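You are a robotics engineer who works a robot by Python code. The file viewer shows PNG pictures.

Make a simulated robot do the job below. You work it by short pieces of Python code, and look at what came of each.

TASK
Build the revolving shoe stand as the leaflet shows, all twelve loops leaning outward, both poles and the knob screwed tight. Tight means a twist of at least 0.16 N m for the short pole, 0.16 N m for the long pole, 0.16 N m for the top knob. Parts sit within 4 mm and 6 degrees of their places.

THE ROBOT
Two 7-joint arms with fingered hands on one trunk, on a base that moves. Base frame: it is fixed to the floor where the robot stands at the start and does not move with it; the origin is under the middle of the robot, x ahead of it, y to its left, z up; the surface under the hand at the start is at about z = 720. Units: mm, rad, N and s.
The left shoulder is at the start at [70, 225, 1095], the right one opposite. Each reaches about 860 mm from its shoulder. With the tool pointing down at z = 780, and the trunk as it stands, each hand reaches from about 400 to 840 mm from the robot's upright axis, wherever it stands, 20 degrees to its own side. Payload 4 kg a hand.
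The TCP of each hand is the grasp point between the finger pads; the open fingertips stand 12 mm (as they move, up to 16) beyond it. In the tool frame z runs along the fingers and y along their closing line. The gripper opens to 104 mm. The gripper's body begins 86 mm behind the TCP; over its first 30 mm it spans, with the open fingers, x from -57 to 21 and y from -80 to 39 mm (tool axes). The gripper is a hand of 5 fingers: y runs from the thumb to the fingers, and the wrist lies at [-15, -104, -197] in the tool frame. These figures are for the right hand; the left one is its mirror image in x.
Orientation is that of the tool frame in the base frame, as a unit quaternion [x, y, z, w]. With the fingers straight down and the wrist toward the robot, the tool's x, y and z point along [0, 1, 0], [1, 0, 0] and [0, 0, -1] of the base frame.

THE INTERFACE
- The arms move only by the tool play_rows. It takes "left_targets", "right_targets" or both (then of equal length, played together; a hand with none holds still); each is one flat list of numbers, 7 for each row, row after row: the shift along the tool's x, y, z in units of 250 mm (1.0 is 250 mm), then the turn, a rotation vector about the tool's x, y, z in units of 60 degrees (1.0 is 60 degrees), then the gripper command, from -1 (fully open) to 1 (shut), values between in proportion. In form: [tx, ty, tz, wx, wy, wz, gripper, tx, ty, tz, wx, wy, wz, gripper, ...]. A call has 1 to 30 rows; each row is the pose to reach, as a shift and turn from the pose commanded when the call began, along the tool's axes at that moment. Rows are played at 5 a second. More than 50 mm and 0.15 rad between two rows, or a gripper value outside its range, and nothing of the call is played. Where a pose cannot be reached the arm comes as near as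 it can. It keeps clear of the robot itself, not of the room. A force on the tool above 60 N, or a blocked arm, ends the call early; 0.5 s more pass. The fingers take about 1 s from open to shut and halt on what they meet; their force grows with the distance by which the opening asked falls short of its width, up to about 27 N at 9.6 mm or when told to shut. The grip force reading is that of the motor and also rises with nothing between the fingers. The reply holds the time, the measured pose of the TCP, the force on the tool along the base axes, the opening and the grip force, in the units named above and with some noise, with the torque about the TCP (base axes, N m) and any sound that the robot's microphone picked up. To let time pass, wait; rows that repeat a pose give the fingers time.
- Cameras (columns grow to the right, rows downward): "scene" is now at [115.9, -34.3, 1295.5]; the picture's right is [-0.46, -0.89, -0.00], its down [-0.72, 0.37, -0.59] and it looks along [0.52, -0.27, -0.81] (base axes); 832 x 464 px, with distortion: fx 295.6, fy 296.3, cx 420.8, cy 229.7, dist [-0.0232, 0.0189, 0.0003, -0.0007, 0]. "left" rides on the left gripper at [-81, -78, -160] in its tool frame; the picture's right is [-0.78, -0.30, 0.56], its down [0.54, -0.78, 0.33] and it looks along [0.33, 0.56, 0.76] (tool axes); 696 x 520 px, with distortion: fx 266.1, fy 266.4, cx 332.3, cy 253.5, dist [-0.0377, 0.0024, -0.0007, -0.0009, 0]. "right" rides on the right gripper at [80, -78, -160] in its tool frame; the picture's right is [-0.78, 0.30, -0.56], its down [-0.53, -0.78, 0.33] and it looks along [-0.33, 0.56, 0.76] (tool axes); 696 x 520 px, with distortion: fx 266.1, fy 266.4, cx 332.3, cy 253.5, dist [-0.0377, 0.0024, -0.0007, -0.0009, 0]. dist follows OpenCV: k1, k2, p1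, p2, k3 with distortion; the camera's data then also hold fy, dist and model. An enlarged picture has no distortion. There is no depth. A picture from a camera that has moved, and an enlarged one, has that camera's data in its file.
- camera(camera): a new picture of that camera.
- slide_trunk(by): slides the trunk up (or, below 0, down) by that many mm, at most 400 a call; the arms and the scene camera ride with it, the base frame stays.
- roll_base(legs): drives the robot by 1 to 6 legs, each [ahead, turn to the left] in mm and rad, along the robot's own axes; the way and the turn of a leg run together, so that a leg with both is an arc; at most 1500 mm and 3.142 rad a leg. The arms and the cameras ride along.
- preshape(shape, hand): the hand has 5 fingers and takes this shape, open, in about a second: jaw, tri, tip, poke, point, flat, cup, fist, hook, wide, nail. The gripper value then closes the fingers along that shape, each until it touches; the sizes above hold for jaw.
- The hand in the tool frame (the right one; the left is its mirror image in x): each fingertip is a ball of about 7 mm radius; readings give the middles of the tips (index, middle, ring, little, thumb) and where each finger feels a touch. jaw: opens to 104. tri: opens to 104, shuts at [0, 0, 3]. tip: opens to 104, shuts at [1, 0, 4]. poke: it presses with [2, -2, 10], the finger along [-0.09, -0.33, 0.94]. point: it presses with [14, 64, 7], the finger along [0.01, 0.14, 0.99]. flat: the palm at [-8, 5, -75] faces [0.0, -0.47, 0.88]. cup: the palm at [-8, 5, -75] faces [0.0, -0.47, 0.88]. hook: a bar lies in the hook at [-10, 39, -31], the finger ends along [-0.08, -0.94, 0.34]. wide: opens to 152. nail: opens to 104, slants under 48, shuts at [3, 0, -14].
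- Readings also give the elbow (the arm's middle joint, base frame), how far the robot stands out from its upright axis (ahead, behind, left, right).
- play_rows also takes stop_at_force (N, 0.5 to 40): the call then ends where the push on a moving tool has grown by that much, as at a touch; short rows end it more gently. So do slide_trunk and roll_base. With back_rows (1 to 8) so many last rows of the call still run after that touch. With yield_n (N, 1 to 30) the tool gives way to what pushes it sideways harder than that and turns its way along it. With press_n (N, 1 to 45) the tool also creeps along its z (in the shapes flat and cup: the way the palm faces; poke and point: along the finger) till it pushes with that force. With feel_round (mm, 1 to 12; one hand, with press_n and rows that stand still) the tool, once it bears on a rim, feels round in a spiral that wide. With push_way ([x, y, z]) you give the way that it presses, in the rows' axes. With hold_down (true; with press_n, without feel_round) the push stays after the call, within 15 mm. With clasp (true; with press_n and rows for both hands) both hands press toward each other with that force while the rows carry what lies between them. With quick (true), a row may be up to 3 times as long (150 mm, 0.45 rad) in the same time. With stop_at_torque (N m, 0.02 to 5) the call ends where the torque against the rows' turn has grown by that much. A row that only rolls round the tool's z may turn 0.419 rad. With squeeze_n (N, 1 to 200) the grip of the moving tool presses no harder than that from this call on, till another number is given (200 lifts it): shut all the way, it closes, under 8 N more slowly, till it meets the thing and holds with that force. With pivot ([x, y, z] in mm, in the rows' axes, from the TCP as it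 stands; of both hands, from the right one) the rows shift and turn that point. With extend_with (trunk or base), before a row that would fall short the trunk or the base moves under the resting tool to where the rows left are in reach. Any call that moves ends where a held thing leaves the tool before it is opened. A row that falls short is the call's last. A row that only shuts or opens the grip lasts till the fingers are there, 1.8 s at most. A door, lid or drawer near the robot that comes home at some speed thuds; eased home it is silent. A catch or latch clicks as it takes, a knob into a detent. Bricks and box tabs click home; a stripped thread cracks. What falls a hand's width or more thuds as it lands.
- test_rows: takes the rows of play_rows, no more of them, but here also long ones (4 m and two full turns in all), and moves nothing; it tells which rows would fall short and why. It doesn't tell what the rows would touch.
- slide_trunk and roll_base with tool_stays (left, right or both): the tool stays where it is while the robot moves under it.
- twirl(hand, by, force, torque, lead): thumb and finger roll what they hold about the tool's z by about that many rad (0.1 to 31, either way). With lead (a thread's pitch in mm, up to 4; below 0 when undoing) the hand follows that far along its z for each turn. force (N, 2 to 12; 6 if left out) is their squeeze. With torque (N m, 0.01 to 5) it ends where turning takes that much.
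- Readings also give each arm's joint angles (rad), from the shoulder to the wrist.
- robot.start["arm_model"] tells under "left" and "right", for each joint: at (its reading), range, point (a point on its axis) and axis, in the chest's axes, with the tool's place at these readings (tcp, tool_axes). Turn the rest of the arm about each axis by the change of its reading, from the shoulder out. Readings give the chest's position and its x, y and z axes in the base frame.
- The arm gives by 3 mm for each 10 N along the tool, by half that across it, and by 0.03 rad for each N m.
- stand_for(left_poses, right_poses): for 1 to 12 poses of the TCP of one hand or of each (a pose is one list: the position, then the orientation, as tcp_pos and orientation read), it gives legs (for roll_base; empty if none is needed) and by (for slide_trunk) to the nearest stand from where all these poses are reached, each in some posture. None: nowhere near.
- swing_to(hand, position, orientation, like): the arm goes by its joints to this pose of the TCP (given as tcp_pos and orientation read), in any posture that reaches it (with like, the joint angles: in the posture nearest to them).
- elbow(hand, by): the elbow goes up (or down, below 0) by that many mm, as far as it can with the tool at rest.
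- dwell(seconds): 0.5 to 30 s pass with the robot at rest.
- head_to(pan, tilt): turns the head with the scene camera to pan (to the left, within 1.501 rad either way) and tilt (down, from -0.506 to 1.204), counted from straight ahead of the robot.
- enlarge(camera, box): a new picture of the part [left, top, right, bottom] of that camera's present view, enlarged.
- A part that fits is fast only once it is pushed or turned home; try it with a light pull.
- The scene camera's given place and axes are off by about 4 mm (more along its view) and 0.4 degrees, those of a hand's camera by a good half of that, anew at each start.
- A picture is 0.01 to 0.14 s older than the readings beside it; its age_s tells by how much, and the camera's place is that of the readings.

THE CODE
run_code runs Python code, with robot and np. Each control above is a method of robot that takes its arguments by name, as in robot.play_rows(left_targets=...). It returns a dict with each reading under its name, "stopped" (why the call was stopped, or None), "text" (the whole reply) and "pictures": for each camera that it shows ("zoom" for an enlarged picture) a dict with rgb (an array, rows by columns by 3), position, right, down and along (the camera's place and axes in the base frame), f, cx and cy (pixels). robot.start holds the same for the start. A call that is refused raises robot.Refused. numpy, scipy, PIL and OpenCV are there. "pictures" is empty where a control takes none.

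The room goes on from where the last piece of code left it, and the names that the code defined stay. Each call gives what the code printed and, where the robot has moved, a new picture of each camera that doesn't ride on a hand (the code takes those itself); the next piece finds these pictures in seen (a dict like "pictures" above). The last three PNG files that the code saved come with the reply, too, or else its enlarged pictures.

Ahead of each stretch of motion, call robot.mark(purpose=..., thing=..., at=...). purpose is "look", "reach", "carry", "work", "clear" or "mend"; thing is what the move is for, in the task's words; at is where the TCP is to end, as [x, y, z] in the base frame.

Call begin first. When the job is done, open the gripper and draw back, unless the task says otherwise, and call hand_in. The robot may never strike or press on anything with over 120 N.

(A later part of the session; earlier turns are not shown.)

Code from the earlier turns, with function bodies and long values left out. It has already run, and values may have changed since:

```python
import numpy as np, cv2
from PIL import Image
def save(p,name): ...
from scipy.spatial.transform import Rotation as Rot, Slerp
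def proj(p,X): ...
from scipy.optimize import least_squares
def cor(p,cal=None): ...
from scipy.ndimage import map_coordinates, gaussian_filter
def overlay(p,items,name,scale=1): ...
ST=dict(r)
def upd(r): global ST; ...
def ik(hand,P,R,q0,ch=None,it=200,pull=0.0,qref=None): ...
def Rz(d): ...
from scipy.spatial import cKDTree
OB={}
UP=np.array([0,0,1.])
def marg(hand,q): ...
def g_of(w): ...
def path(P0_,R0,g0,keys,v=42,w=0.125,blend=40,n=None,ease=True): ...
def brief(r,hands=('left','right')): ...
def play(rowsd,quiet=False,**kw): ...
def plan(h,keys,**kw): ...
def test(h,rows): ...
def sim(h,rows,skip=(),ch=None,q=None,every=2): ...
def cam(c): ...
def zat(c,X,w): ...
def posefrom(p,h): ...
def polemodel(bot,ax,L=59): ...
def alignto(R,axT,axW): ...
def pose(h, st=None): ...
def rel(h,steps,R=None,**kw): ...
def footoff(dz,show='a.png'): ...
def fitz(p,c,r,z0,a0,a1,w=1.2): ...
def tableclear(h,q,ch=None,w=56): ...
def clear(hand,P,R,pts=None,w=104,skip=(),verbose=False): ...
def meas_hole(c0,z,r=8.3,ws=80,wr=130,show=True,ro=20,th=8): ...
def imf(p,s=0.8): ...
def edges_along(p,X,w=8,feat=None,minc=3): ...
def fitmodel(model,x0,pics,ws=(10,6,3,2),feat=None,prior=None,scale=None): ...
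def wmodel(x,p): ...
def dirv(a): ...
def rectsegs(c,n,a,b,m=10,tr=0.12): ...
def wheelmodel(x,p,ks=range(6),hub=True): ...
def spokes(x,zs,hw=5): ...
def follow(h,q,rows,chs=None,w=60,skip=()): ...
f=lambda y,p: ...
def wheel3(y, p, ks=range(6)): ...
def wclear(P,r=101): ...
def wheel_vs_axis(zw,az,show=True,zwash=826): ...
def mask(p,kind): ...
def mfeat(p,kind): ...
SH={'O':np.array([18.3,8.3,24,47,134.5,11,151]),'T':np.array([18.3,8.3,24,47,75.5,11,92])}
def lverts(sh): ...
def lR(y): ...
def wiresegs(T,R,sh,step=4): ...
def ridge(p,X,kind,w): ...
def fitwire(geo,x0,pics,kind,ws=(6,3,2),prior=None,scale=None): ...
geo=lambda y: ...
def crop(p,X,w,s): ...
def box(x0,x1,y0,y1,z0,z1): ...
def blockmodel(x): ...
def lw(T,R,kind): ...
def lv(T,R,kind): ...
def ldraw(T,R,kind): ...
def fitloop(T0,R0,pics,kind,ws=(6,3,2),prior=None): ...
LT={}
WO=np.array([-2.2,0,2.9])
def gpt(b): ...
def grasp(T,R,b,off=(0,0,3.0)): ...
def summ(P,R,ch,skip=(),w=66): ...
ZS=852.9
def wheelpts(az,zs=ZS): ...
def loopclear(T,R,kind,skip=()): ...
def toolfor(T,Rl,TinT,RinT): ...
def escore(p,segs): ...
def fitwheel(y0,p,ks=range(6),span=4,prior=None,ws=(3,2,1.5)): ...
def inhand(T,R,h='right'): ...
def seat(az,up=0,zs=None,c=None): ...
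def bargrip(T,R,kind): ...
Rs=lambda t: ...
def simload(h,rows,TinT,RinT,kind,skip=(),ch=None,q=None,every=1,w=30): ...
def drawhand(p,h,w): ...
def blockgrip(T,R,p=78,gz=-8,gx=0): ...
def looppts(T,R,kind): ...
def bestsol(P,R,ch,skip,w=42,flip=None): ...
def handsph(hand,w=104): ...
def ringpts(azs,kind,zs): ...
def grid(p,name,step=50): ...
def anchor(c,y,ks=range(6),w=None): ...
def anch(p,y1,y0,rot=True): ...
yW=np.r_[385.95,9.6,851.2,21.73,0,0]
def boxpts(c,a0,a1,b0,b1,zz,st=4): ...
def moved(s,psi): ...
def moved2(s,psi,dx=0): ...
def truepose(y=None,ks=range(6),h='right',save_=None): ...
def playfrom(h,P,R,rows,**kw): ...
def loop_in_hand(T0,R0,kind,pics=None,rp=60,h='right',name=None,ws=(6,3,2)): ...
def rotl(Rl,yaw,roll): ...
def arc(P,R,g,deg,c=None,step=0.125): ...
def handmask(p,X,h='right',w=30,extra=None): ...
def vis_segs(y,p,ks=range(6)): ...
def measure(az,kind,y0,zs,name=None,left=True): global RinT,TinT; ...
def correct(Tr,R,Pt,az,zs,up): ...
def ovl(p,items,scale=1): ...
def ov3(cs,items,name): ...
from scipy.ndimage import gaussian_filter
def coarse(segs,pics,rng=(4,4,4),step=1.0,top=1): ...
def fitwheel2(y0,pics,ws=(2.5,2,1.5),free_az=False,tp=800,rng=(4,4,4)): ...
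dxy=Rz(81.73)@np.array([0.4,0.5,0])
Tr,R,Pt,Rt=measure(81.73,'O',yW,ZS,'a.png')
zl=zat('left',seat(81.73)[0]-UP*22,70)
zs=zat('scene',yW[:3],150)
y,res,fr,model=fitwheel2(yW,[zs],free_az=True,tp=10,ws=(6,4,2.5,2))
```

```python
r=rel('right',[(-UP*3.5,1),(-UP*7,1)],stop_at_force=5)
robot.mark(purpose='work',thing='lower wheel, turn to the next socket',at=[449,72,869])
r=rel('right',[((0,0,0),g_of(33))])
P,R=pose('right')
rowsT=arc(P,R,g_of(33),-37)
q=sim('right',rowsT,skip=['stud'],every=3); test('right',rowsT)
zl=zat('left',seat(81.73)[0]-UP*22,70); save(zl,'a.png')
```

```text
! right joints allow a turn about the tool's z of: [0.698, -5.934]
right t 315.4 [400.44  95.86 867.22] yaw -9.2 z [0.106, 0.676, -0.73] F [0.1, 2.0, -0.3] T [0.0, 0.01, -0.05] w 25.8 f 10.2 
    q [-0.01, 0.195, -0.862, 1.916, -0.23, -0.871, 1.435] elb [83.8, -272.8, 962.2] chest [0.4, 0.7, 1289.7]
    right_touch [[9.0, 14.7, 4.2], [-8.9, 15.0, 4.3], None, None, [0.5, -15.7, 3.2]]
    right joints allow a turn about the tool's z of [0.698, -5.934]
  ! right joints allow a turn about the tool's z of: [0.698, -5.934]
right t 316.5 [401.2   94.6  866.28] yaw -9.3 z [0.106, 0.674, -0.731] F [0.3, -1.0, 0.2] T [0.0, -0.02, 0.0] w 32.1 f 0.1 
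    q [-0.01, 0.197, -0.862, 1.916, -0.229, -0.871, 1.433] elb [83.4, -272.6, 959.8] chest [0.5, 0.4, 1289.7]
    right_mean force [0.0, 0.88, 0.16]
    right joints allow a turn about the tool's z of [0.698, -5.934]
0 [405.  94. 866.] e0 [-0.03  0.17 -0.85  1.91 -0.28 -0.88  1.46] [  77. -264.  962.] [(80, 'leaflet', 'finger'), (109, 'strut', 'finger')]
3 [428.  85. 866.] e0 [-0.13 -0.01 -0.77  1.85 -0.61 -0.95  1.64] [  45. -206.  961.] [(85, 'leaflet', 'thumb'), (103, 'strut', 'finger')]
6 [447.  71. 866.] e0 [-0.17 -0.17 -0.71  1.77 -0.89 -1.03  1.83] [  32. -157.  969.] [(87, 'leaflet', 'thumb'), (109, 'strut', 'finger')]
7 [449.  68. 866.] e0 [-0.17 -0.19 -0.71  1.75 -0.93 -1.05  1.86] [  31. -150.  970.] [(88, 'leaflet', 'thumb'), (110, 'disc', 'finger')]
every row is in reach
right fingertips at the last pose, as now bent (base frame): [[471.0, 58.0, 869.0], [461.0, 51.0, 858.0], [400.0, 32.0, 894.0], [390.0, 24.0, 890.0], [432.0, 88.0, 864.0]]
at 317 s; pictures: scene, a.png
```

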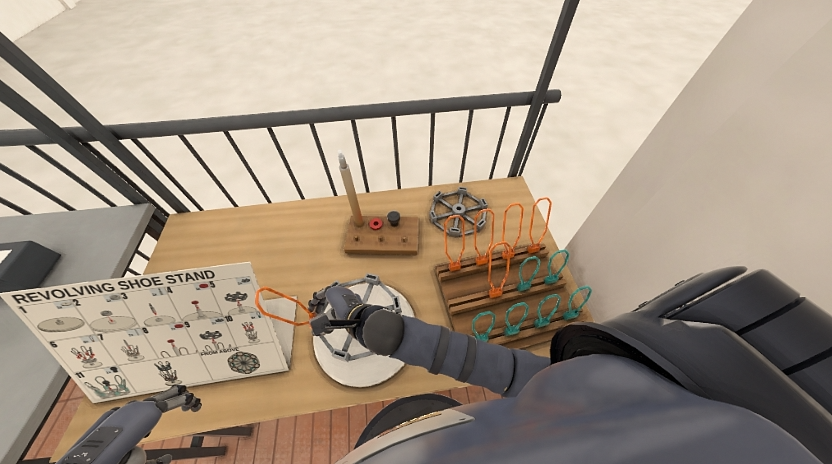

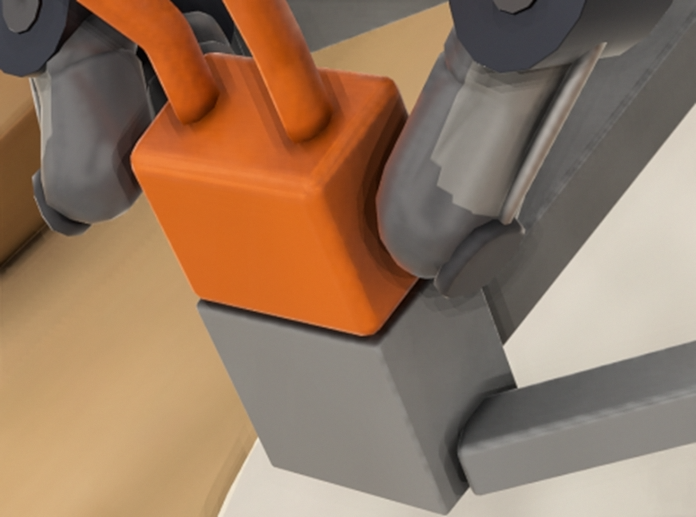

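```python
r=playfrom('right',P,R,rowsT)
Pe,Re,_=rowsT[-1]
robot.mark(purpose='clear',thing='orange loop 1',at=[float(x) for x in Pe-Re[:,2]*50+UP*150])
rows=path(Pe,Re,g_of(33),[(Pe-Re[:,2]*50,Re,g_of(44))],v=30)
r=playfrom('right',Pe,Re,rows)
r=upd(robot.slide_trunk(by=150)); brief(r,['right','left'])
zs=zat('scene',yW[:3],150); save(zs,'a.png'); save(cam('left'),'b.png')
```

```text
! right joints allow a turn about the tool's z of: [0.175, -6.283]
right t 318.6 [447.72  70.01 866.36] yaw -46.1 z [0.488, 0.478, -0.731] F [-1.0, 0.3, -0.2] T [0.02, -0.03, 0.0] w 32.7 f 0.2 
    q [-0.019, -0.035, -0.887, 1.752, -0.817, -1.223, 2.026] elb [80.5, -198.7, 960.7] chest [0.3, 0.7, 1289.3]
    right joints allow a turn about the tool's z of [0.175, -6.283]
  ! right joints allow a turn about the tool's z of: [0.175, -4.887]
right t 319.5 [421.31  44.58 904.48] yaw -46.1 z [0.484, 0.478, -0.733] F [1.0, -0.3, -0.3] T [0.02, 0.01, -0.01] w 41.9 f 0.2 
    q [-0.08, 0.026, -0.901, 1.97, -0.799, -1.319, 1.932] elb [60.4, -213.8, 957.4] chest [0.3, -0.0, 1288.6]
    right joints allow a turn about the tool's z of [0.175, -4.887]
right t 321.9 [ 421.99   44.85 1053.2 ] yaw -46.1 z [0.485, 0.478, -0.732] F [-0.8, 0.5, 1.0] T [0.0, 0.0, 0.0] w 41.9 f 0.1 
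    q [-0.077, 0.028, -0.906, 1.963, -0.801, -1.321, 1.943] elb [60.5, -219.0, 1110.5] chest [0.1, 0.4, 1440.1]
left t 321.9 [ 287.58  336.9  1050.15] yaw -27.6 z [-0.002, -0.004, -1.0] F [0.3, 0.3, 0.0] T [-0.01, -0.02, 0.0] w 56.1 f 0.1 
    q [1.183, 1.751, -2.077, 2.325, -2.768, 0.333, -2.384] elb [21.7, 550.8, 1444.3] chest [0.1, 0.4, 1440.1]
at 322 s; pictures: scene, a.png, b.png
```

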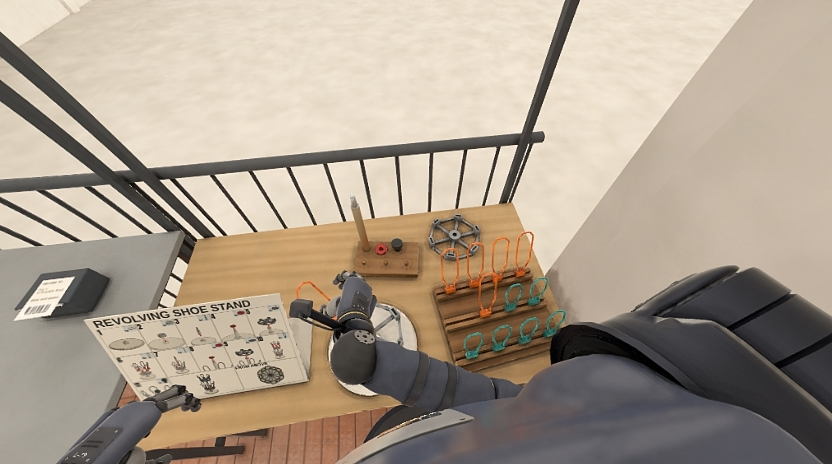

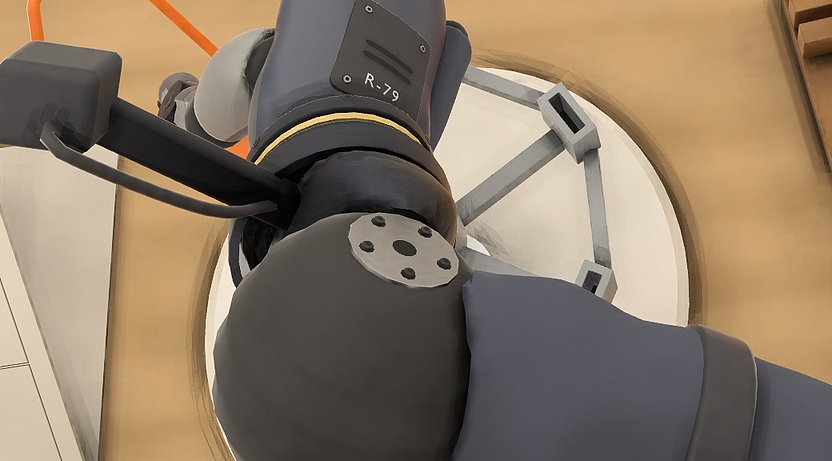

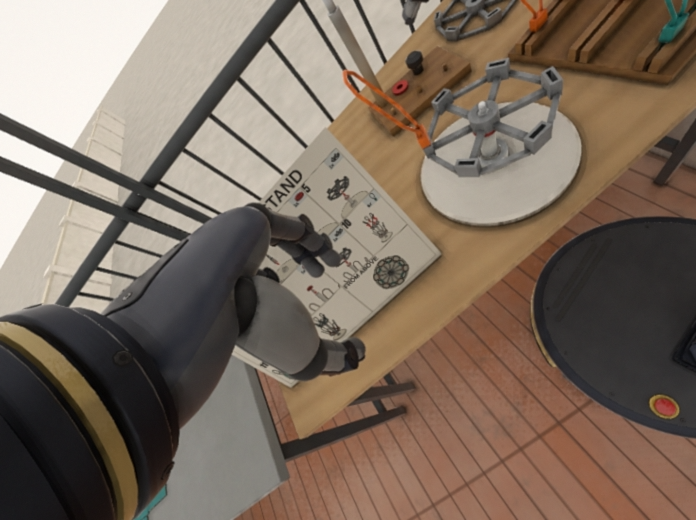

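```python
for k in('table','floor'): OB.pop(k,None)
def wheel_now(y0,cams=('left',),span=6):
    out=None
    for c in cams:
        p=zat(c,y0[:3],150 if c=='scene' else 200)
        best=None
        for a in np.arange(-span,span+.1,1.0):
            for tl in ((0,0),(0.03,0),(-0.03,0),(0,0.03),(0,-0.03),(.02,.02),(-.02,.02),(.02,-.02),(-.02,-.02)):
                y=np.r_[y0[:3],y0[3]+a,tl]; sc=escore(p,wheel3(y,p))
                if best is None or sc>best[0]: best=(sc,y)
        y,res,fr,model=fitwheel2(best[1],[p],free_az=True,tp=10,ws=(4,3,2,1.5),rng=(3,3,3))
        print(c,y[:4].round(2),'tilt',np.degrees(y[4:]).round(2),round(res,2),round(fr,2)); out=(y,p,model)
    return out
y,p,model=wheel_now(np.r_[yW[:3],45.5,0,0]); overlay(p,model(y,p),'a.png')
azw=y[3]
placed=[0]   # socket offsets (deg, from azw) that hold a loop
def setring(azw,placed,kind='O',zs=ZS,nm=''):
    OB['stud'+nm]=wheelpts(azw,zs) if nm=='' else wheelpts(azw,zs)[18:]; OB['ring'+nm]=ringpts([azw+a for a in placed],kind,zs)
setring(azw,placed)
def reachrows(k,p_,w=58,hi=45,via=()):
    T,R=LT[k]; Pg,Rg=blockgrip(T,R,p=p_); up=R[:,2]; xo=R[:,0]
    top=(150 if k[0]=='O' else 110)
    keys=list(via)+[(Pg+UP*(top+35)+R[:,1]*25-xo*2,Rg,g_of(w),70),(Pg+UP*hi-xo*2,Rg,g_of(w))]
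    return plan('right',keys),Pg,Rg
rows,Pg,Rg=reachrows('O5',82)
q=sim('right',rows,every=1)
down=path(*rows[-1],[(Pg+UP*18,Rg,g_of(50),0),(Pg,Rg,g_of(42))],v=10)
q=sim('right',down,q=q,every=1)
```

```text
left [388.95   7.8  849.37  47.06] tilt [1.05 1.61] 0.28 0.87
0 [ 419.   32. 1050.] e0 [-0.09  0.04 -0.89  1.98 -0.79 -1.35  1.94] [  55. -221. 1110.] [(82, 'ring', 'thumb'), (161, 'leaflet', 'thumb')]
1 [ 412.    7. 1043.] e0 [-0.12  0.05 -0.85  2.02 -0.79 -1.4   1.93] [  46. -225. 1111.] [(100, 'ring', 'thumb'), (160, 'stud', 'finger')]
2 [ 402.  -32. 1034.] e0 [-0.16  0.07 -0.79  2.06 -0.77 -1.48  1.92] [  34. -232. 1112.] [(128, 'ring', 'thumb'), (154, 'stud', 'thumb')]
3 [ 392.  -70. 1024.] e0 [-0.19  0.08 -0.73  2.09 -0.75 -1.56  1.91] [  25. -239. 1114.] [(152, 'stud', 'thumb'), (155, 'ring', 'thumb')]
4 [ 383. -108. 1014.] e0 [-0.22  0.1  -0.66  2.12 -0.73 -1.63  1.9 ] [  17. -245. 1115.] [(152, 'stud', 'finger'), (165, 'O1', 'finger')]
5 [ 373. -147. 1004.] e0 [-0.24  0.11 -0.58  2.13 -0.69 -1.69  1.89] [  12. -251. 1116.] [(142, 'O1', 'finger'), (148, 'O5', 'finger')]
6 [ 363. -185.  995.] e0 [-0.25  0.13 -0.49  2.13 -0.65 -1.75  1.88] [   9. -257. 1118.] [(111, 'O5', 'finger'), (129, 'O1', 'finger')]
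7 [ 353. -223.  985.] e0 [-0.25  0.14 -0.4   2.12 -0.61 -1.8   1.87] [   9. -264. 1118.] [(80, 'O5', 'finger'), (117, 'T1', 'finger')]
8 [ 343. -260.  974.] e0 [-0.25  0.16 -0.31  2.09 -0.57 -1.85  1.86] [  11. -270. 1119.] [(51, 'O5', 'finger'), (109, 'T1', 'finger')]
9 [ 336. -289.  955.] e0 [-0.25  0.17 -0.24  2.02 -0.54 -1.84  1.88] [  11. -276. 1120.] [(35, 'O5', 'finger'), (89, 'T2', 'finger')]
10 [ 331. -310.  928.] e0 [-0.25  0.18 -0.2   1.93 -0.52 -1.79  1.91] [  11. -279. 1120.] [(29, 'O5', 'finger'), (66, 'T5', 'finger')]
11 [ 329. -321.  892.] e0 [-0.25  0.18 -0.18  1.81 -0.5  -1.69  1.96] [  11. -280. 1120.] [(17, 'O5', 'finger'), (34, 'T5', 'finger')]
12 [ 328. -327.  857.] e0 [-0.24  0.18 -0.18  1.69 -0.5  -1.59  2.01] [  15. -280. 1120.] [(6, 'O5', 'finger'), (17, 'T5', 'finger')]
13 [ 328. -331.  835.] e0 [-0.23  0.18 -0.18  1.6  -0.5  -1.53  2.04] [  19. -279. 1119.] [(2, 'O5', 'finger'), (11, 'T5', 'finger')]
14 [ 327. -333.  823.] e0 [-0.22  0.18 -0.18  1.56 -0.5  -1.49  2.06] [  22. -279. 1118.] [(5, 'O5', 'finger'), (7, 'T5', 'finger')]
0 [ 328. -333.  820.] e0 [-0.22  0.18 -0.18  1.54 -0.5  -1.49  2.06] [  23. -278. 1118.] [(5, 'O5', 'finger'), (7, 'T5', 'finger')]
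1 [ 328. -333.  814.] e0 [-0.21  0.17 -0.18  1.51 -0.5  -1.47  2.07] [  25. -277. 1118.] [(6, 'O5', 'finger'), (7, 'T5', 'finger')]
2 [ 329. -333.  804.] e0 [-0.2   0.17 -0.19  1.47 -0.5  -1.44  2.09] [  29. -276. 1117.] [(5, 'T5', 'finger'), (7, 'O5', 'finger')]
3 [ 329. -333.  794.] e0 [-0.18  0.16 -0.19  1.43 -0.51 -1.42  2.11] [  33. -275. 1116.] [(4, 'T5', 'finger'), (8, 'O5', 'finger')]
4 [ 329. -333.  786.] e0 [-0.17  0.16 -0.19  1.39 -0.51 -1.39  2.12] [  37. -273. 1115.] [(4, 'T5', 'finger'), (7, 'O5', 'finger')]
5 [ 329. -333.  781.] e0 [-0.17  0.16 -0.19  1.36 -0.51 -1.38  2.13] [  39. -272. 1115.] [(6, 'O5', 'finger'), (6, 'T2', 'body')]
6 [ 329. -333.  778.] e0 [-0.16  0.16 -0.2   1.35 -0.51 -1.37  2.14] [  40. -272. 1115.] [(3, 'railM', 'finger'), (5, 'O5', 'finger')]
at 322 s; pictures: a.png
```

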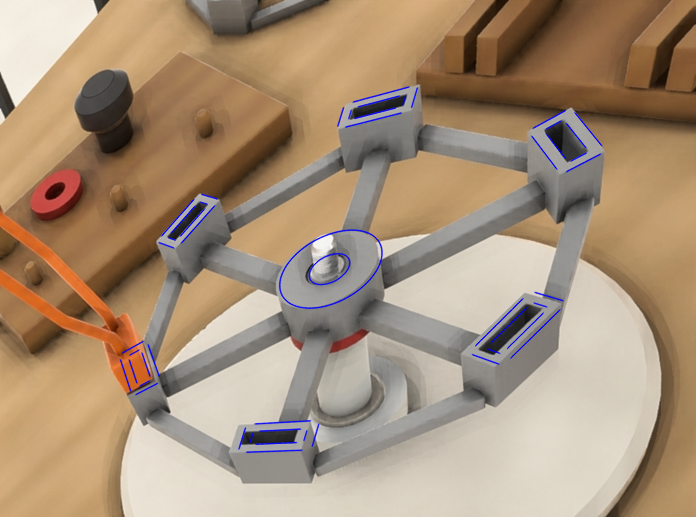

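```python
def corridor(k,p_,hs=(0,10,20,30,40,50,60,80,100,130),gz=-8):
    T,R=LT[k]; Pg,Rg=blockgrip(T,R,p=p_,gz=gz); trees={n:cKDTree(v) for n,v in OB.items() if n[0] in 'OT' and np.linalg.norm(v.mean(0)[:2]-T[:2])<260}
    out=[]
    for h in hs:
        best=None
        for w in (42,46,50,54,58):
            S=handsph('right',w)
            for dx in (range(-16,3,2) if h>0 else (0,)):
                X=S[:,:3]@Rg.T+Pg+UP*h+R[:,0]*dx
                c=min(((t.query(X)[0]-S[:,3]-2.5).min(),n) for n,t in trees.items())
                sc=min(c[0],12)-0.03*abs(dx)-0.02*w
                if best is None or sc>best[0]: best=(sc,h,w,dx,round(c[0],1),c[1])
        out.append(best[1:])
    return out
for p_ in (80,82): print(p_,corridor('O5',p_))
```

```text
80 [(0, 42, 0, np.float64(3.0), 'T2'), (10, 42, 2, np.float64(5.1), 'T5'), (20, 46, 0, np.float64(6.0), 'T2'), (30, 54, -4, np.float64(7.8), 'T2'), (40, 58, -10, np.float64(9.4), 'T2'), (50, 58, -8, np.float64(8.3), 'O5'), (60, 58, -10, np.float64(10.2), 'T2'), (80, 42, -8, np.float64(12.1), 'O5'), (100, 42, -2, np.float64(13.0), 'O5'), (130, 42, 0, np.float64(21.1), 'O5')]
82 [(0, 50, 0, np.float64(5.9), 'T5'), (10, 42, -2, np.float64(5.5), 'T2'), (20, 46, -2, np.float64(6.5), 'T5'), (30, 54, -6, np.float64(8.8), 'O5'), (40, 58, -10, np.float64(10.3), 'O5'), (50, 58, -10, np.float64(9.7), 'O5'), (60, 54, -12, np.float64(10.8), 'T2'), (80, 42, -8, np.float64(12.0), 'O5'), (100, 42, -2, np.float64(12.9), 'O5'), (130, 42, 0, np.float64(21.0), 'O5')]
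at 322 s; pictures: none, as the robot has not moved
```

```python
def reachrows(k,p_,w=54,hi=45,via=(),P0=None,lat=25):
    T,R=LT[k]; Pg,Rg=blockgrip(T,R,p=p_); xo=R[:,0]
    top=(195 if k[0]=='O' else 150)
    keys=list(via)+[(Pg+UP*top+R[:,1]*lat-xo*3,Rg,g_of(w),70),(Pg+UP*90-xo*9,Rg,g_of(w),20),(Pg+UP*hi-xo*10,Rg,g_of(w))]
    return (plan('right',keys) if P0 is None else path(*P0,keys)),Pg,Rg
def summary(rows,load=None,skip=(),q=None,w=None):
    q=np.array(ST['right_joint angles'] if q is None else q); wc=(999,); wl=(999,); mm=9; emax=0
    for i,(p,r,g) in enumerate(rows):
        q,e,er,pts=ik('right',p,r,q); emax=max(emax,e); mm=min(mm,marg('right',q))
        wc=min(wc,clear('right',p,r,pts,w or 52*(1-g),skip)[0]+(i,))
        if load: wl=min(wl,loopclear(p+r@load[0],r@load[1],load[2],skip)[0]+(i,))
    print('rows',len(rows),'err %.1f margin %.2f'%(emax,mm),'hand',wc,'load',wl,'q',q.round(2),'elb',pts[3].round()); return q,wc[0],wl[0],emax
rows,Pg,Rg=reachrows('O5',82)
q,wc,wl,em=summary(rows)
if wc>=6:
    robot.mark(purpose='reach',thing='orange loop 2',at=[float(x) for x in Pg])
    r=play({'right':rows})
    T,R,Pp,Rp=loop_in_hand(*LT['O5'],'O',name='a.png'); save(cam('right'),'b.png')
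    y,p,model=wheel_now(np.r_[yW[:3],azw,0,0],cams=('left','scene'),span=2); overlay(p,model(y,p),'c.png')
```

```text
rows 15 err 0.0 margin 0.13 hand (8, 'O5', 'finger', 13) load (999,) q [-0.24  0.17 -0.17  1.57 -0.51 -1.49  2.06] elb [  14. -277. 1119.]
  ! right joints allow a turn about the tool's z of: [2.094, -6.283]
right t 325.4 [ 316.05 -332.37  824.6 ] yaw -99.0 z [0.093, -0.019, -0.995] F [-0.6, 0.6, -0.1] T [0.02, -0.01, 0.0] w 53.2 f 0.1 
    q [-0.243, 0.218, -0.23, 1.583, -0.471, -1.52, 2.115] elb [15.4, -292.0, 1121.8] chest [-0.3, 0.3, 1440.4]
    right joints allow a turn about the tool's z of [2.094, -6.283]
fit 0.16 85 dT [-0.25 -1.63 -0.13] dR [-0.09  1.12 -0.13] 
tips in loop [[-6.2, -33.9, 37.1], [-22.8, -34.3, 35.6], [-15.8, 35.4, 38.1]]
left [387.97   9.1  853.06  45.73] tilt [2.41 1.51] 0.17 0.98
scene [387.01  10.06 851.46  45.81] tilt [2.4  1.64] 0.24 0.99
at 325 s; pictures: scene, a.png, b.png, c.png
```

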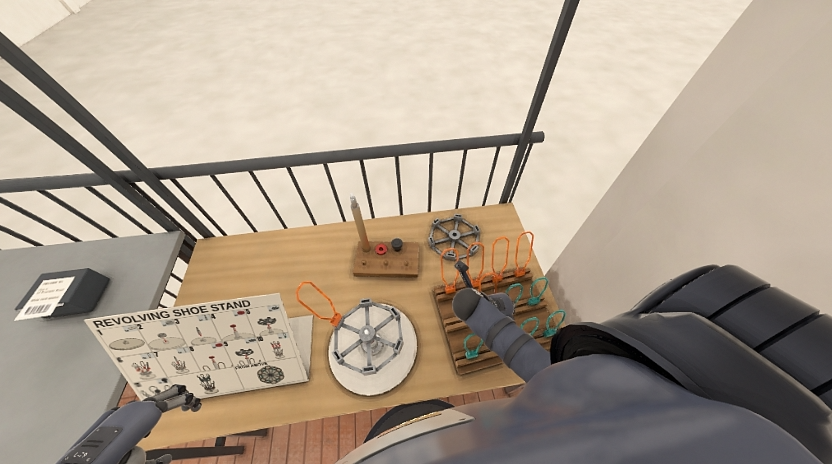

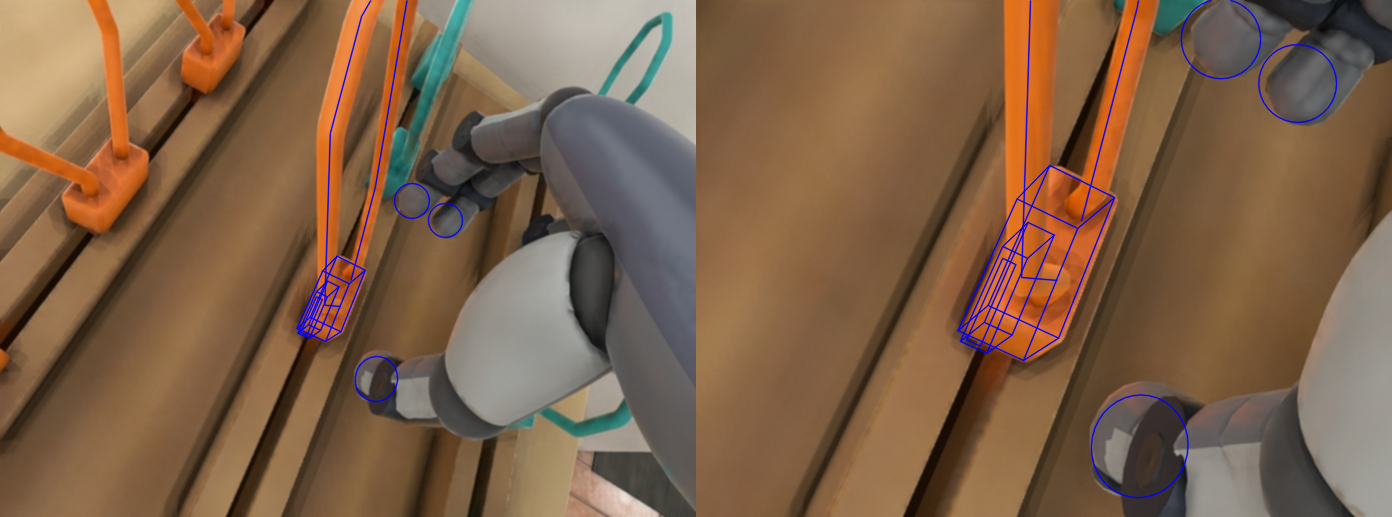

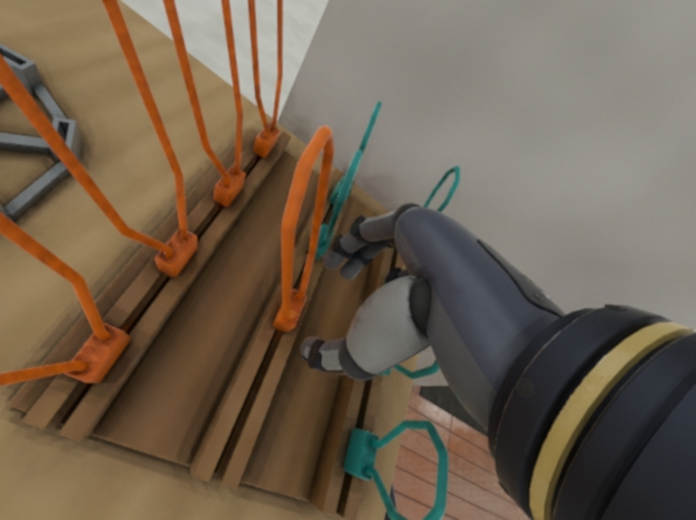

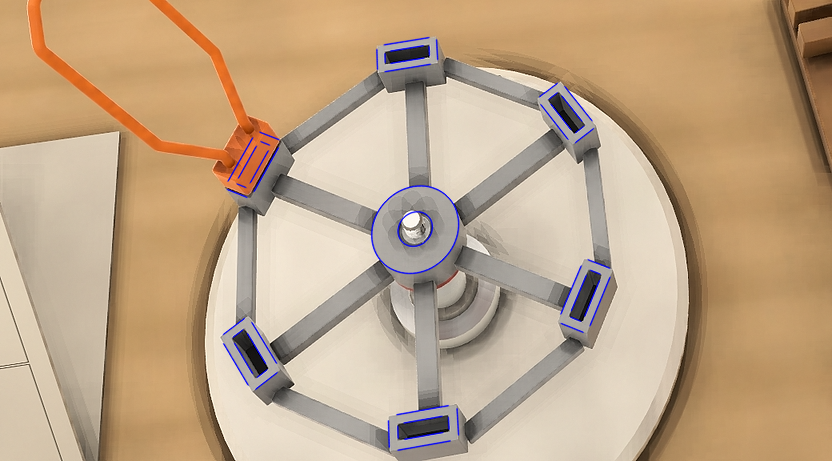

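```python
yW2=y.copy(); azw=y[3]
def descend(k,T,R,Pp,Rp,p_,name='a.png',gz=-8,close=True):
    kind=k[0]; R0=LT[k][1]
    G=T+R@np.array([0,0,gz]); d=G-Rp[:,2]*3.3-Pp; xo=R0[:,0]; H=-d[2]; dl=d+UP*H; dx=dl@xo; dy=dl-xo*dx
    print('d',d.round(1))
    st=[(dy+xo*(dx-off)-UP*(H-h),g_of(w)) for h,off,w in((H-7,min(dx,9),54),(28,6,52),(18,2,47),(9,0.7,43),(3,0,42),(0,0,42))]
    r=rel('right',st,stop_at_force=4)
    if r['stopped']: return None
    P2,R2=posefrom(cam('right'),'right')
    T,R,Pp,Rp=loop_in_hand(P2+(T-Pp-d),R,kind,name=name)
    return T,R,Pp,Rp
o=descend('O5',T,R,Pp,Rp,82)
```

```text
d [ 12.1  -2.  -45.8]
  ! right joints allow a turn about the tool's z of: [3.142, -6.283]
right t 327.7 [ 329.78 -334.48  779.17] yaw -99.0 z [0.093, -0.018, -0.996] F [1.0, -0.3, -0.3] T [0.02, 0.0, 0.01] w 42.7 f 0.1 
    q [-0.152, 0.206, -0.264, 1.358, -0.468, -1.403, 2.187] elb [42.4, -289.2, 1116.0] chest [-0.1, 0.0, 1440.0]
    right joints allow a turn about the tool's z of [3.142, -6.283]
fit 0.08 31 dT [15.35 47.69  8.27] dR [-0.18 -0.23 -5.59] 
tips in loop [[8.9, -76.5, -15.8], [-8.3, -78.8, -18.3], [-4.6, -20.8, -16.3]]
at 328 s; pictures: scene, a.png
```

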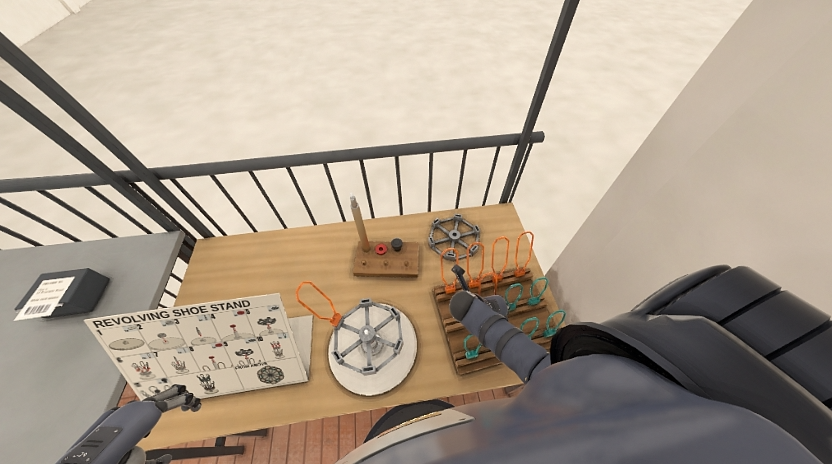

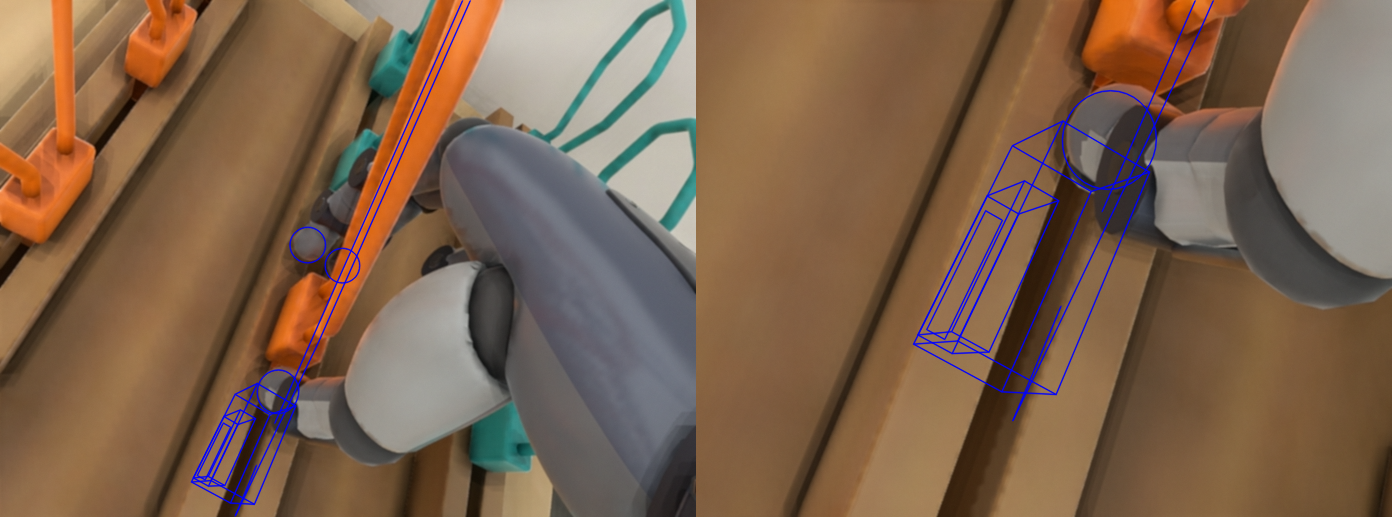

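```python
from scipy.spatial import ConvexHull
def rbox(hx,hy,z0,z1,r):
    u=np.array([[np.cos(a)*np.cos(b),np.sin(a)*np.cos(b),np.sin(b)] for a in np.radians(np.arange(0,360,22.5)) for b in np.radians((-90,-60,-30,0,30,60,90))])
    return np.vstack([np.array([x*(hx-r),y*(hy-r),z])+u*r for x in(-1,1) for y in(-1,1) for z in(z0+r,z1-r)])
BLK=rbox(7,14.5,-22,0,1.3); PLG=np.vstack([rbox(3,11,-41.5,-20,0.3),rbox(1.8,9.8,-43.5,-41,0.2)])
def contour(p,T,R,kind,plug=True,hand=True,wires=True):
    q=cor(p); o=R.T@(q['position']-T); pts=[]; polys=[]; W=lambda X:X@R.T+T
    for nm,B in (('b',BLK),('p',PLG)):
        if nm=='p' and not plug: continue
        uv=proj(q,W(B)); hv=ConvexHull(uv).vertices; polys.append(uv[hv]); c=uv[hv].mean(0)
        for a,b in zip(hv,np.roll(hv,-1)):
            L=np.linalg.norm(B[a]-B[b])
            if L<3: continue
            t=uv[b]-uv[a]; n=np.array([t[1],-t[0]])/np.linalg.norm(t); n*=np.sign(n@(uv[a]-c))
            for s in np.linspace(0.1,0.9,max(2,int(L/1.5))): pts.append((*(B[a]*(1-s)+B[b]*s),*n))
    V=lverts(SH[kind])+WO
    V0=np.vstack([[0,6.5,0],V[0]*0.88+V[1]*0.12,V[1:7],V[7]*0.88+V[6]*0.12,[0,-6.5,0]])
    for i in range(len(V0)-1):
        a,b=V0[i],V0[i+1]; L=np.linalg.norm(b-a); ss=np.linspace(0,1,max(3,int(L/4))+2); X=a+ss[:,None]*(b-a); n3=np.cross(b-a,X-o); n3/=np.linalg.norm(n3,axis=1)[:,None]
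        if ((W(X)-q['position'])@q['along']/np.linalg.norm(W(X)-q['position'],axis=1)).min()<0.45: 
            ok=((W(X)-q['position'])@q['along']/np.linalg.norm(W(X)-q['position'],axis=1))>=0.45
            if ok.sum()<3: continue
            X=X[ok]; n3=n3[ok]
        u1,u2=proj(q,W(X+n3*2.5)),proj(q,W(X-n3*2.5)); polys.append(np.vstack([u1,u2[::-1]]))
        if wires and 0<i<len(V0)-2:
            for sg,ua,ub in((1,u1,u2),(-1,u2,u1)):
                for j in range(1,len(X)-1): pts.append((*(X[j]+sg*n3[j]*2.5),*((ua[j]-ub[j])/np.linalg.norm(ua[j]-ub[j]))))
    pts=np.array(pts); X=W(pts[:,:3]); uv=proj(q,X); pxmm=q['f']/((X-q['position'])@q['along']); H,Wd=p['rgb'].shape[:2]
    m=np.zeros((H,Wd),np.uint8)
    for pl in polys: cv2.fillPoly(m,[np.round(np.clip(pl,-3000,3000)*16).astype(np.int32)],1,cv2.LINE_8,4)
    ok=np.ones(len(X),bool)
    for dd in (0.7,1.6):
        s=uv+pts[:,3:5]*(1.2+dd*pxmm)[:,None]; ok&=(s[:,0]>1)&(s[:,0]<Wd-2)&(s[:,1]>1)&(s[:,1]<H-2); si=np.clip(np.round(s).astype(int),0,[Wd-1,H-1]); ok&=m[si[:,1],si[:,0]]==0
    if hand:
        P_,R_=pose('right'); S=handsph('right',ST['right_width']); S=S[(S[:,4]!=4)|(p.get('src',p['cam'])!='right')]; Cc=S[:,:3]@R_.T+P_+p.get('dy',0)*0; o2=np.array(q['position'])
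        D=X-o2; L=np.linalg.norm(D,axis=1); D=D/L[:,None]; t=D@(Cc-o2).T; d2=((Cc-o2)**2).sum(1)[None]-t**2
        ok&=~((d2<(S[:,3]+1)[None]**2)&(t>0)&(t<L[:,None]-2)).any(1)
    return pts[ok],uv[ok],pxmm[ok]
def siledges(p,T,R,kind,w,**kw):
    pts,uv,pxmm=contour(p,T,R,kind,**kw); im=mfeat(p,kind); out=[]
    for X,u,k in zip(pts,uv,pxmm):
        ts=np.arange(-w*k-1,w*k+1,0.3); s=u+ts[:,None]*X[3:5]; v=map_coordinates(im,[s[:,1],s[:,0]],order=1,mode='nearest')-0.5
        e=np.flatnonzero((v[:-1]>0)&(v[1:]<=0))
        if len(e):
            j=e[np.argmin(np.abs(ts[e]))]; t=ts[j]+0.3*v[j]/(v[j]-v[j+1]); out.append((*X,*(u+t*X[3:5]),k))
    return np.array(out).reshape(-1,8)
def silfit(T0,R0,pics,kind,ws=(3,2,1.2),prior=None,plug=True,Rp=None):
    x=np.zeros(6+len(pics)); Rp=R0 if Rp is None else Rp
    for w in ws:
        T,R=T0+x[:3],Rot.from_rotvec(x[3:6]).as_matrix()@R0
        E=[(cor(p),siledges(p,T,R,kind,w,plug=plug)) for p in pics]
        def f(y):
            T,R=T0+y[:3],Rot.from_rotvec(y[3:6]).as_matrix()@R0; r=[((np.atleast_2d(proj(q,e[:,:3]@R.T+T))-e[:,5:7])*e[:,3:5]).sum(1)/e[:,7]+y[6+i] for i,(q,e) in enumerate(E) if len(e)]
            f.n=sum(len(a) for a in r)
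            return np.concatenate(r+[y[6:]*3]+([np.array(prior(T,R))] if prior else []))
        s=least_squares(f,x,loss='cauchy',f_scale=max(0.25,w/5),x_scale=[1,1,1,.01,.01,.01]+[1]*len(pics)); x=s.x
    return T0+x[:3],Rot.from_rotvec(x[3:6]).as_matrix()@R0,np.median(np.abs(s.fun[:f.n])),[len(e) for q,e in E],x[6:]
def sildraw(p,T,R,kind,plug=True):
    im=p['rgb'].copy(); pts,uv,k=contour(p,T,R,kind,plug=plug)
    for u in uv: cv2.circle(im,(int(round(u[0]*16)),int(round(u[1]*16))),18,(0,0,255),-1,cv2.LINE_AA,4)
    return im
def side(ims,name): h=min(i.shape[0] for i in ims); Image.fromarray(np.hstack([i[:h] for i in ims])).save(name)
pr=cam('right'); Pp,Rp=posefrom(pr,'right')
R0=LT['O5'][1]; T0=Pp+Rp[:,2]*3.3+R0[:,2]*8
z=zat('right',T0+UP*10,220)
T,R,res,n,off=silfit(T0,R0,[pr,z],'O',plug=False,prior=lambda T,R:np.r_[Rot.from_matrix(R@R0.T).as_rotvec()*25,(T-T0)*0.15])
tp=np.array(ST['right_fingertips'])@Rp.T+Pp
print(T-T0,np.degrees(Rot.from_matrix(R@R0.T).as_rotvec()),res,n,off,((tp[[0,1,4]]-T)@R).round(1))
side([sildraw(z,T,R,'O',False),np.repeat((np.clip(mfeat(z,'O'),0,1)*255).astype(np.uint8)[...,None],3,2)],'a.png'); side([sildraw(pr,T,R,'O',False)],'b.png')
```

```text
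[-0.32  1.73  0.97] [-1.27  1.53 -2.75] 0.12256350985837183 [82, 87] [0.96 0.92] [[ 10.8 -28.4  -8.7]
 [ -6.4 -29.8 -11.3]
 [  0.1  27.9  -7.9]]
at 328 s; pictures: a.png, b.png
```

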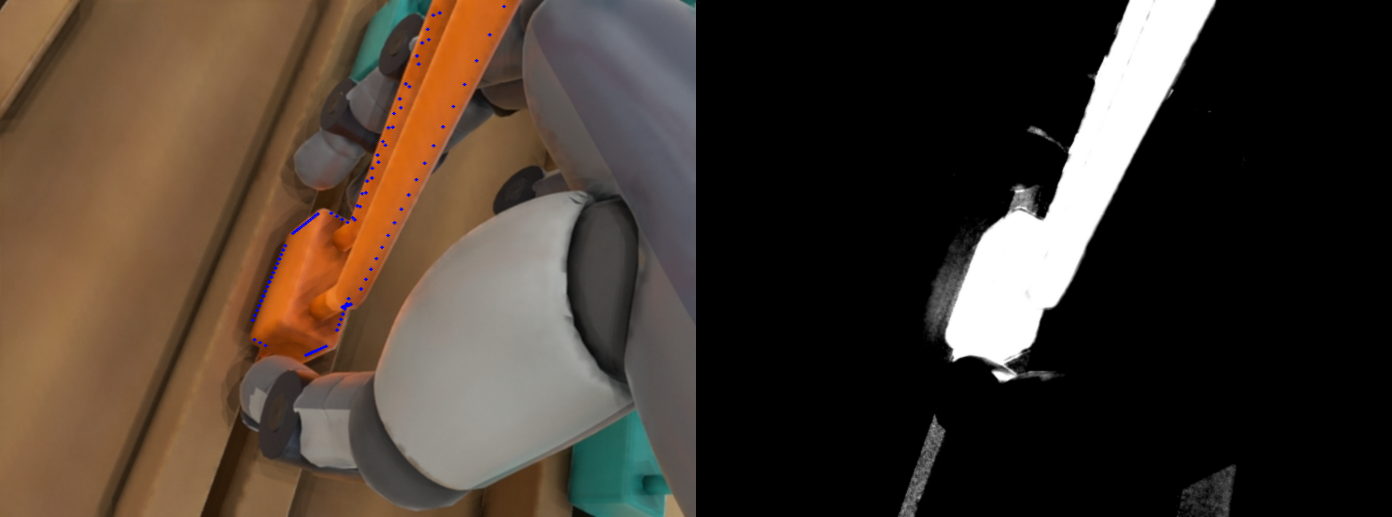

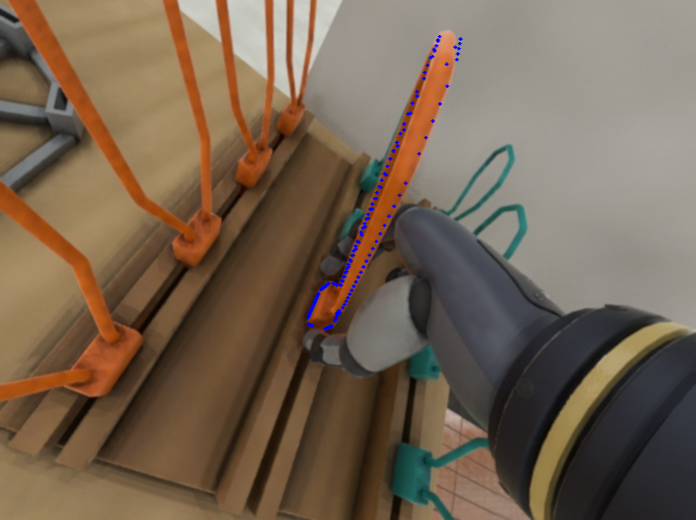

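```python
def siledges(p,T,R,kind,w,**kw):
    pts,uv,pxmm=contour(p,T,R,kind,**kw); im=mfeat(p,kind); rgb=imf(p); out=[]
    for X,u,k in zip(pts,uv,pxmm):
        ts=np.arange(-(w+1.5)*k-2,(w+1.5)*k+2,0.25); s=u+ts[:,None]*X[3:5]; v=map_coordinates(im,[s[:,1],s[:,0]],order=1,mode='nearest')-0.5
        e=np.flatnonzero((v[:-1]>0)&(v[1:]<=0)&(np.abs(ts[:-1]-0.6*k)<w*k+1))
        if len(e):
            j=e[np.argmin(np.abs(ts[e]-0.6*k))]
            c=np.stack([map_coordinates(rgb[...,i],[s[:,1],s[:,0]],order=1,mode='nearest') for i in range(3)],1)
            ch=(c[:,0]-0.5*c[:,1]-0.5*c[:,2]) if kind=='O' else (0.5*c[:,1]+0.5*c[:,2]-c[:,0])
            g=-np.gradient(gaussian_filter(ch,2)); win=(ts>ts[j]-1.6*k-1)&(ts<ts[j]+0.5*k+1); g=np.where(win,g,0); i=g.argmax()
            if g[i]>0.5:
                ww=np.clip(g-0.6*g[i],0,None); t=(ww*ts).sum()/ww.sum(); out.append((*X,*(u+t*X[3:5]),k))
    return np.array(out).reshape(-1,8)
T,R,res,n,off=silfit(T0,R0,[pr,z],'O',plug=False,prior=lambda T,R:np.r_[Rot.from_matrix(R@R0.T).as_rotvec()*25,(T-T0)*0.15])
print(T-T0,np.degrees(Rot.from_matrix(R@R0.T).as_rotvec()),res,n,off,((tp[[0,1,4]]-T)@R).round(1))
side([sildraw(z,T,R,'O',False),sildraw(pr,T,R,'O',False)],'a.png')
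```

```text
[0.74 2.89 3.55] [-0.28  1.59 -1.3 ] 0.1681367686542625 [109, 87] [0.43 0.37] [[  9.5 -30.1 -10.9]
 [ -7.8 -31.1 -13.5]
 [  0.2  26.4 -11. ]]
at 328 s; pictures: a.png
```

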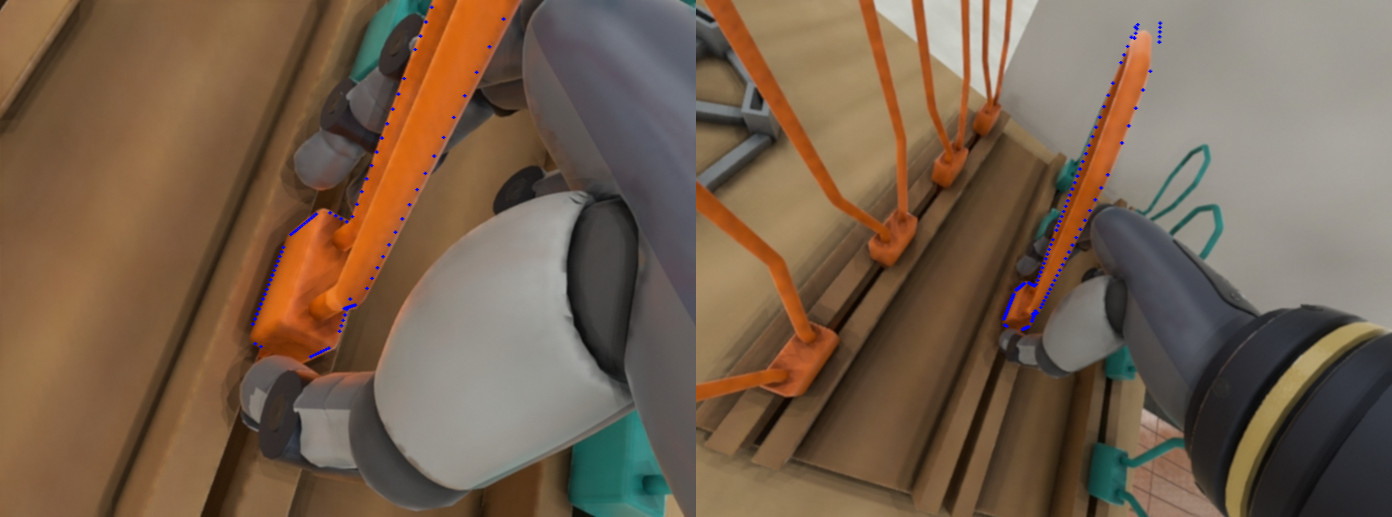

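```python
r=rel('right',[((0,0,0),1)],squeeze_n=10)
print(ST['right_fingertips'])
pr=cam('right'); Pp,Rp=posefrom(pr,'right'); T0=Pp+Rp[:,2]*3.3+R0[:,2]*8
z=zat('right',T0+UP*10,220)
def gripprior(Pp,Rp,R0,T0): return lambda T,R:np.r_[Rot.from_matrix(R@R0.T).as_rotvec()*40,(T-T0)*0.3,(T-R[:,2]*8-Pp)@Rp[:,1]*4]
T,R,res,n,off=silfit(T0,R0,[pr,z],'O',plug=False,prior=gripprior(Pp,Rp,R0,T0))
tp=np.array(ST['right_fingertips'])@Rp.T+Pp
print(T-T0,np.degrees(Rot.from_matrix(R@R0.T).as_rotvec()),res,n,off,((tp[[0,1,4]]-T)@R).round(1))
side([sildraw(z,T,R,'O',False),sildraw(pr,T,R,'O',False)],'a.png')
TinT,RinT=Rp.T@(T-Pp),Rp.T@R; print(TinT,RinT)
```

```text
! right joints allow a turn about the tool's z of: [3.142, -6.283]
right t 329.2 [ 330.06 -334.28  778.84] yaw -99.0 z [0.093, -0.017, -0.995] F [1.3, 0.1, 0.6] T [0.02, -0.01, 0.03] w 26.6 f 9.8 
    q [-0.152, 0.206, -0.264, 1.356, -0.468, -1.4, 2.187] elb [42.4, -289.2, 1116.0] chest [-0.1, 0.0, 1440.0]
    right_mean force [0.37, -0.18, 0.11]
    right_touch [[6.3, 14.9, 3.4], [-10.0, 15.7, 3.9], None, None, [0.1, -15.1, 1.7]]
    right joints allow a turn about the tool's z of [3.142, -6.283]
[[9.3, 14.8, 2.6], [-8.6, 19.6, 4.4], [-25.1, -7.2, -61.0], [-35.9, -6.5, -66.8], [0.4, -21.5, 1.6]]
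[-3.23  0.03 -2.32] [ 3.41  0.02 -2.02] 0.14425422373488656 [96, 71] [0.35 0.36] [[ 12.6 -14.1  -2.5]
 [ -4.6 -19.7  -6.6]
 [  2.6  21.8  -5.2]]
[-2.26  0.51 -2.61] [[ 0.99  0.04  0.15]
 [ 0.03 -1.    0.06]
 [ 0.15 -0.06 -0.99]]
at 329 s; pictures: scene, a.png
```

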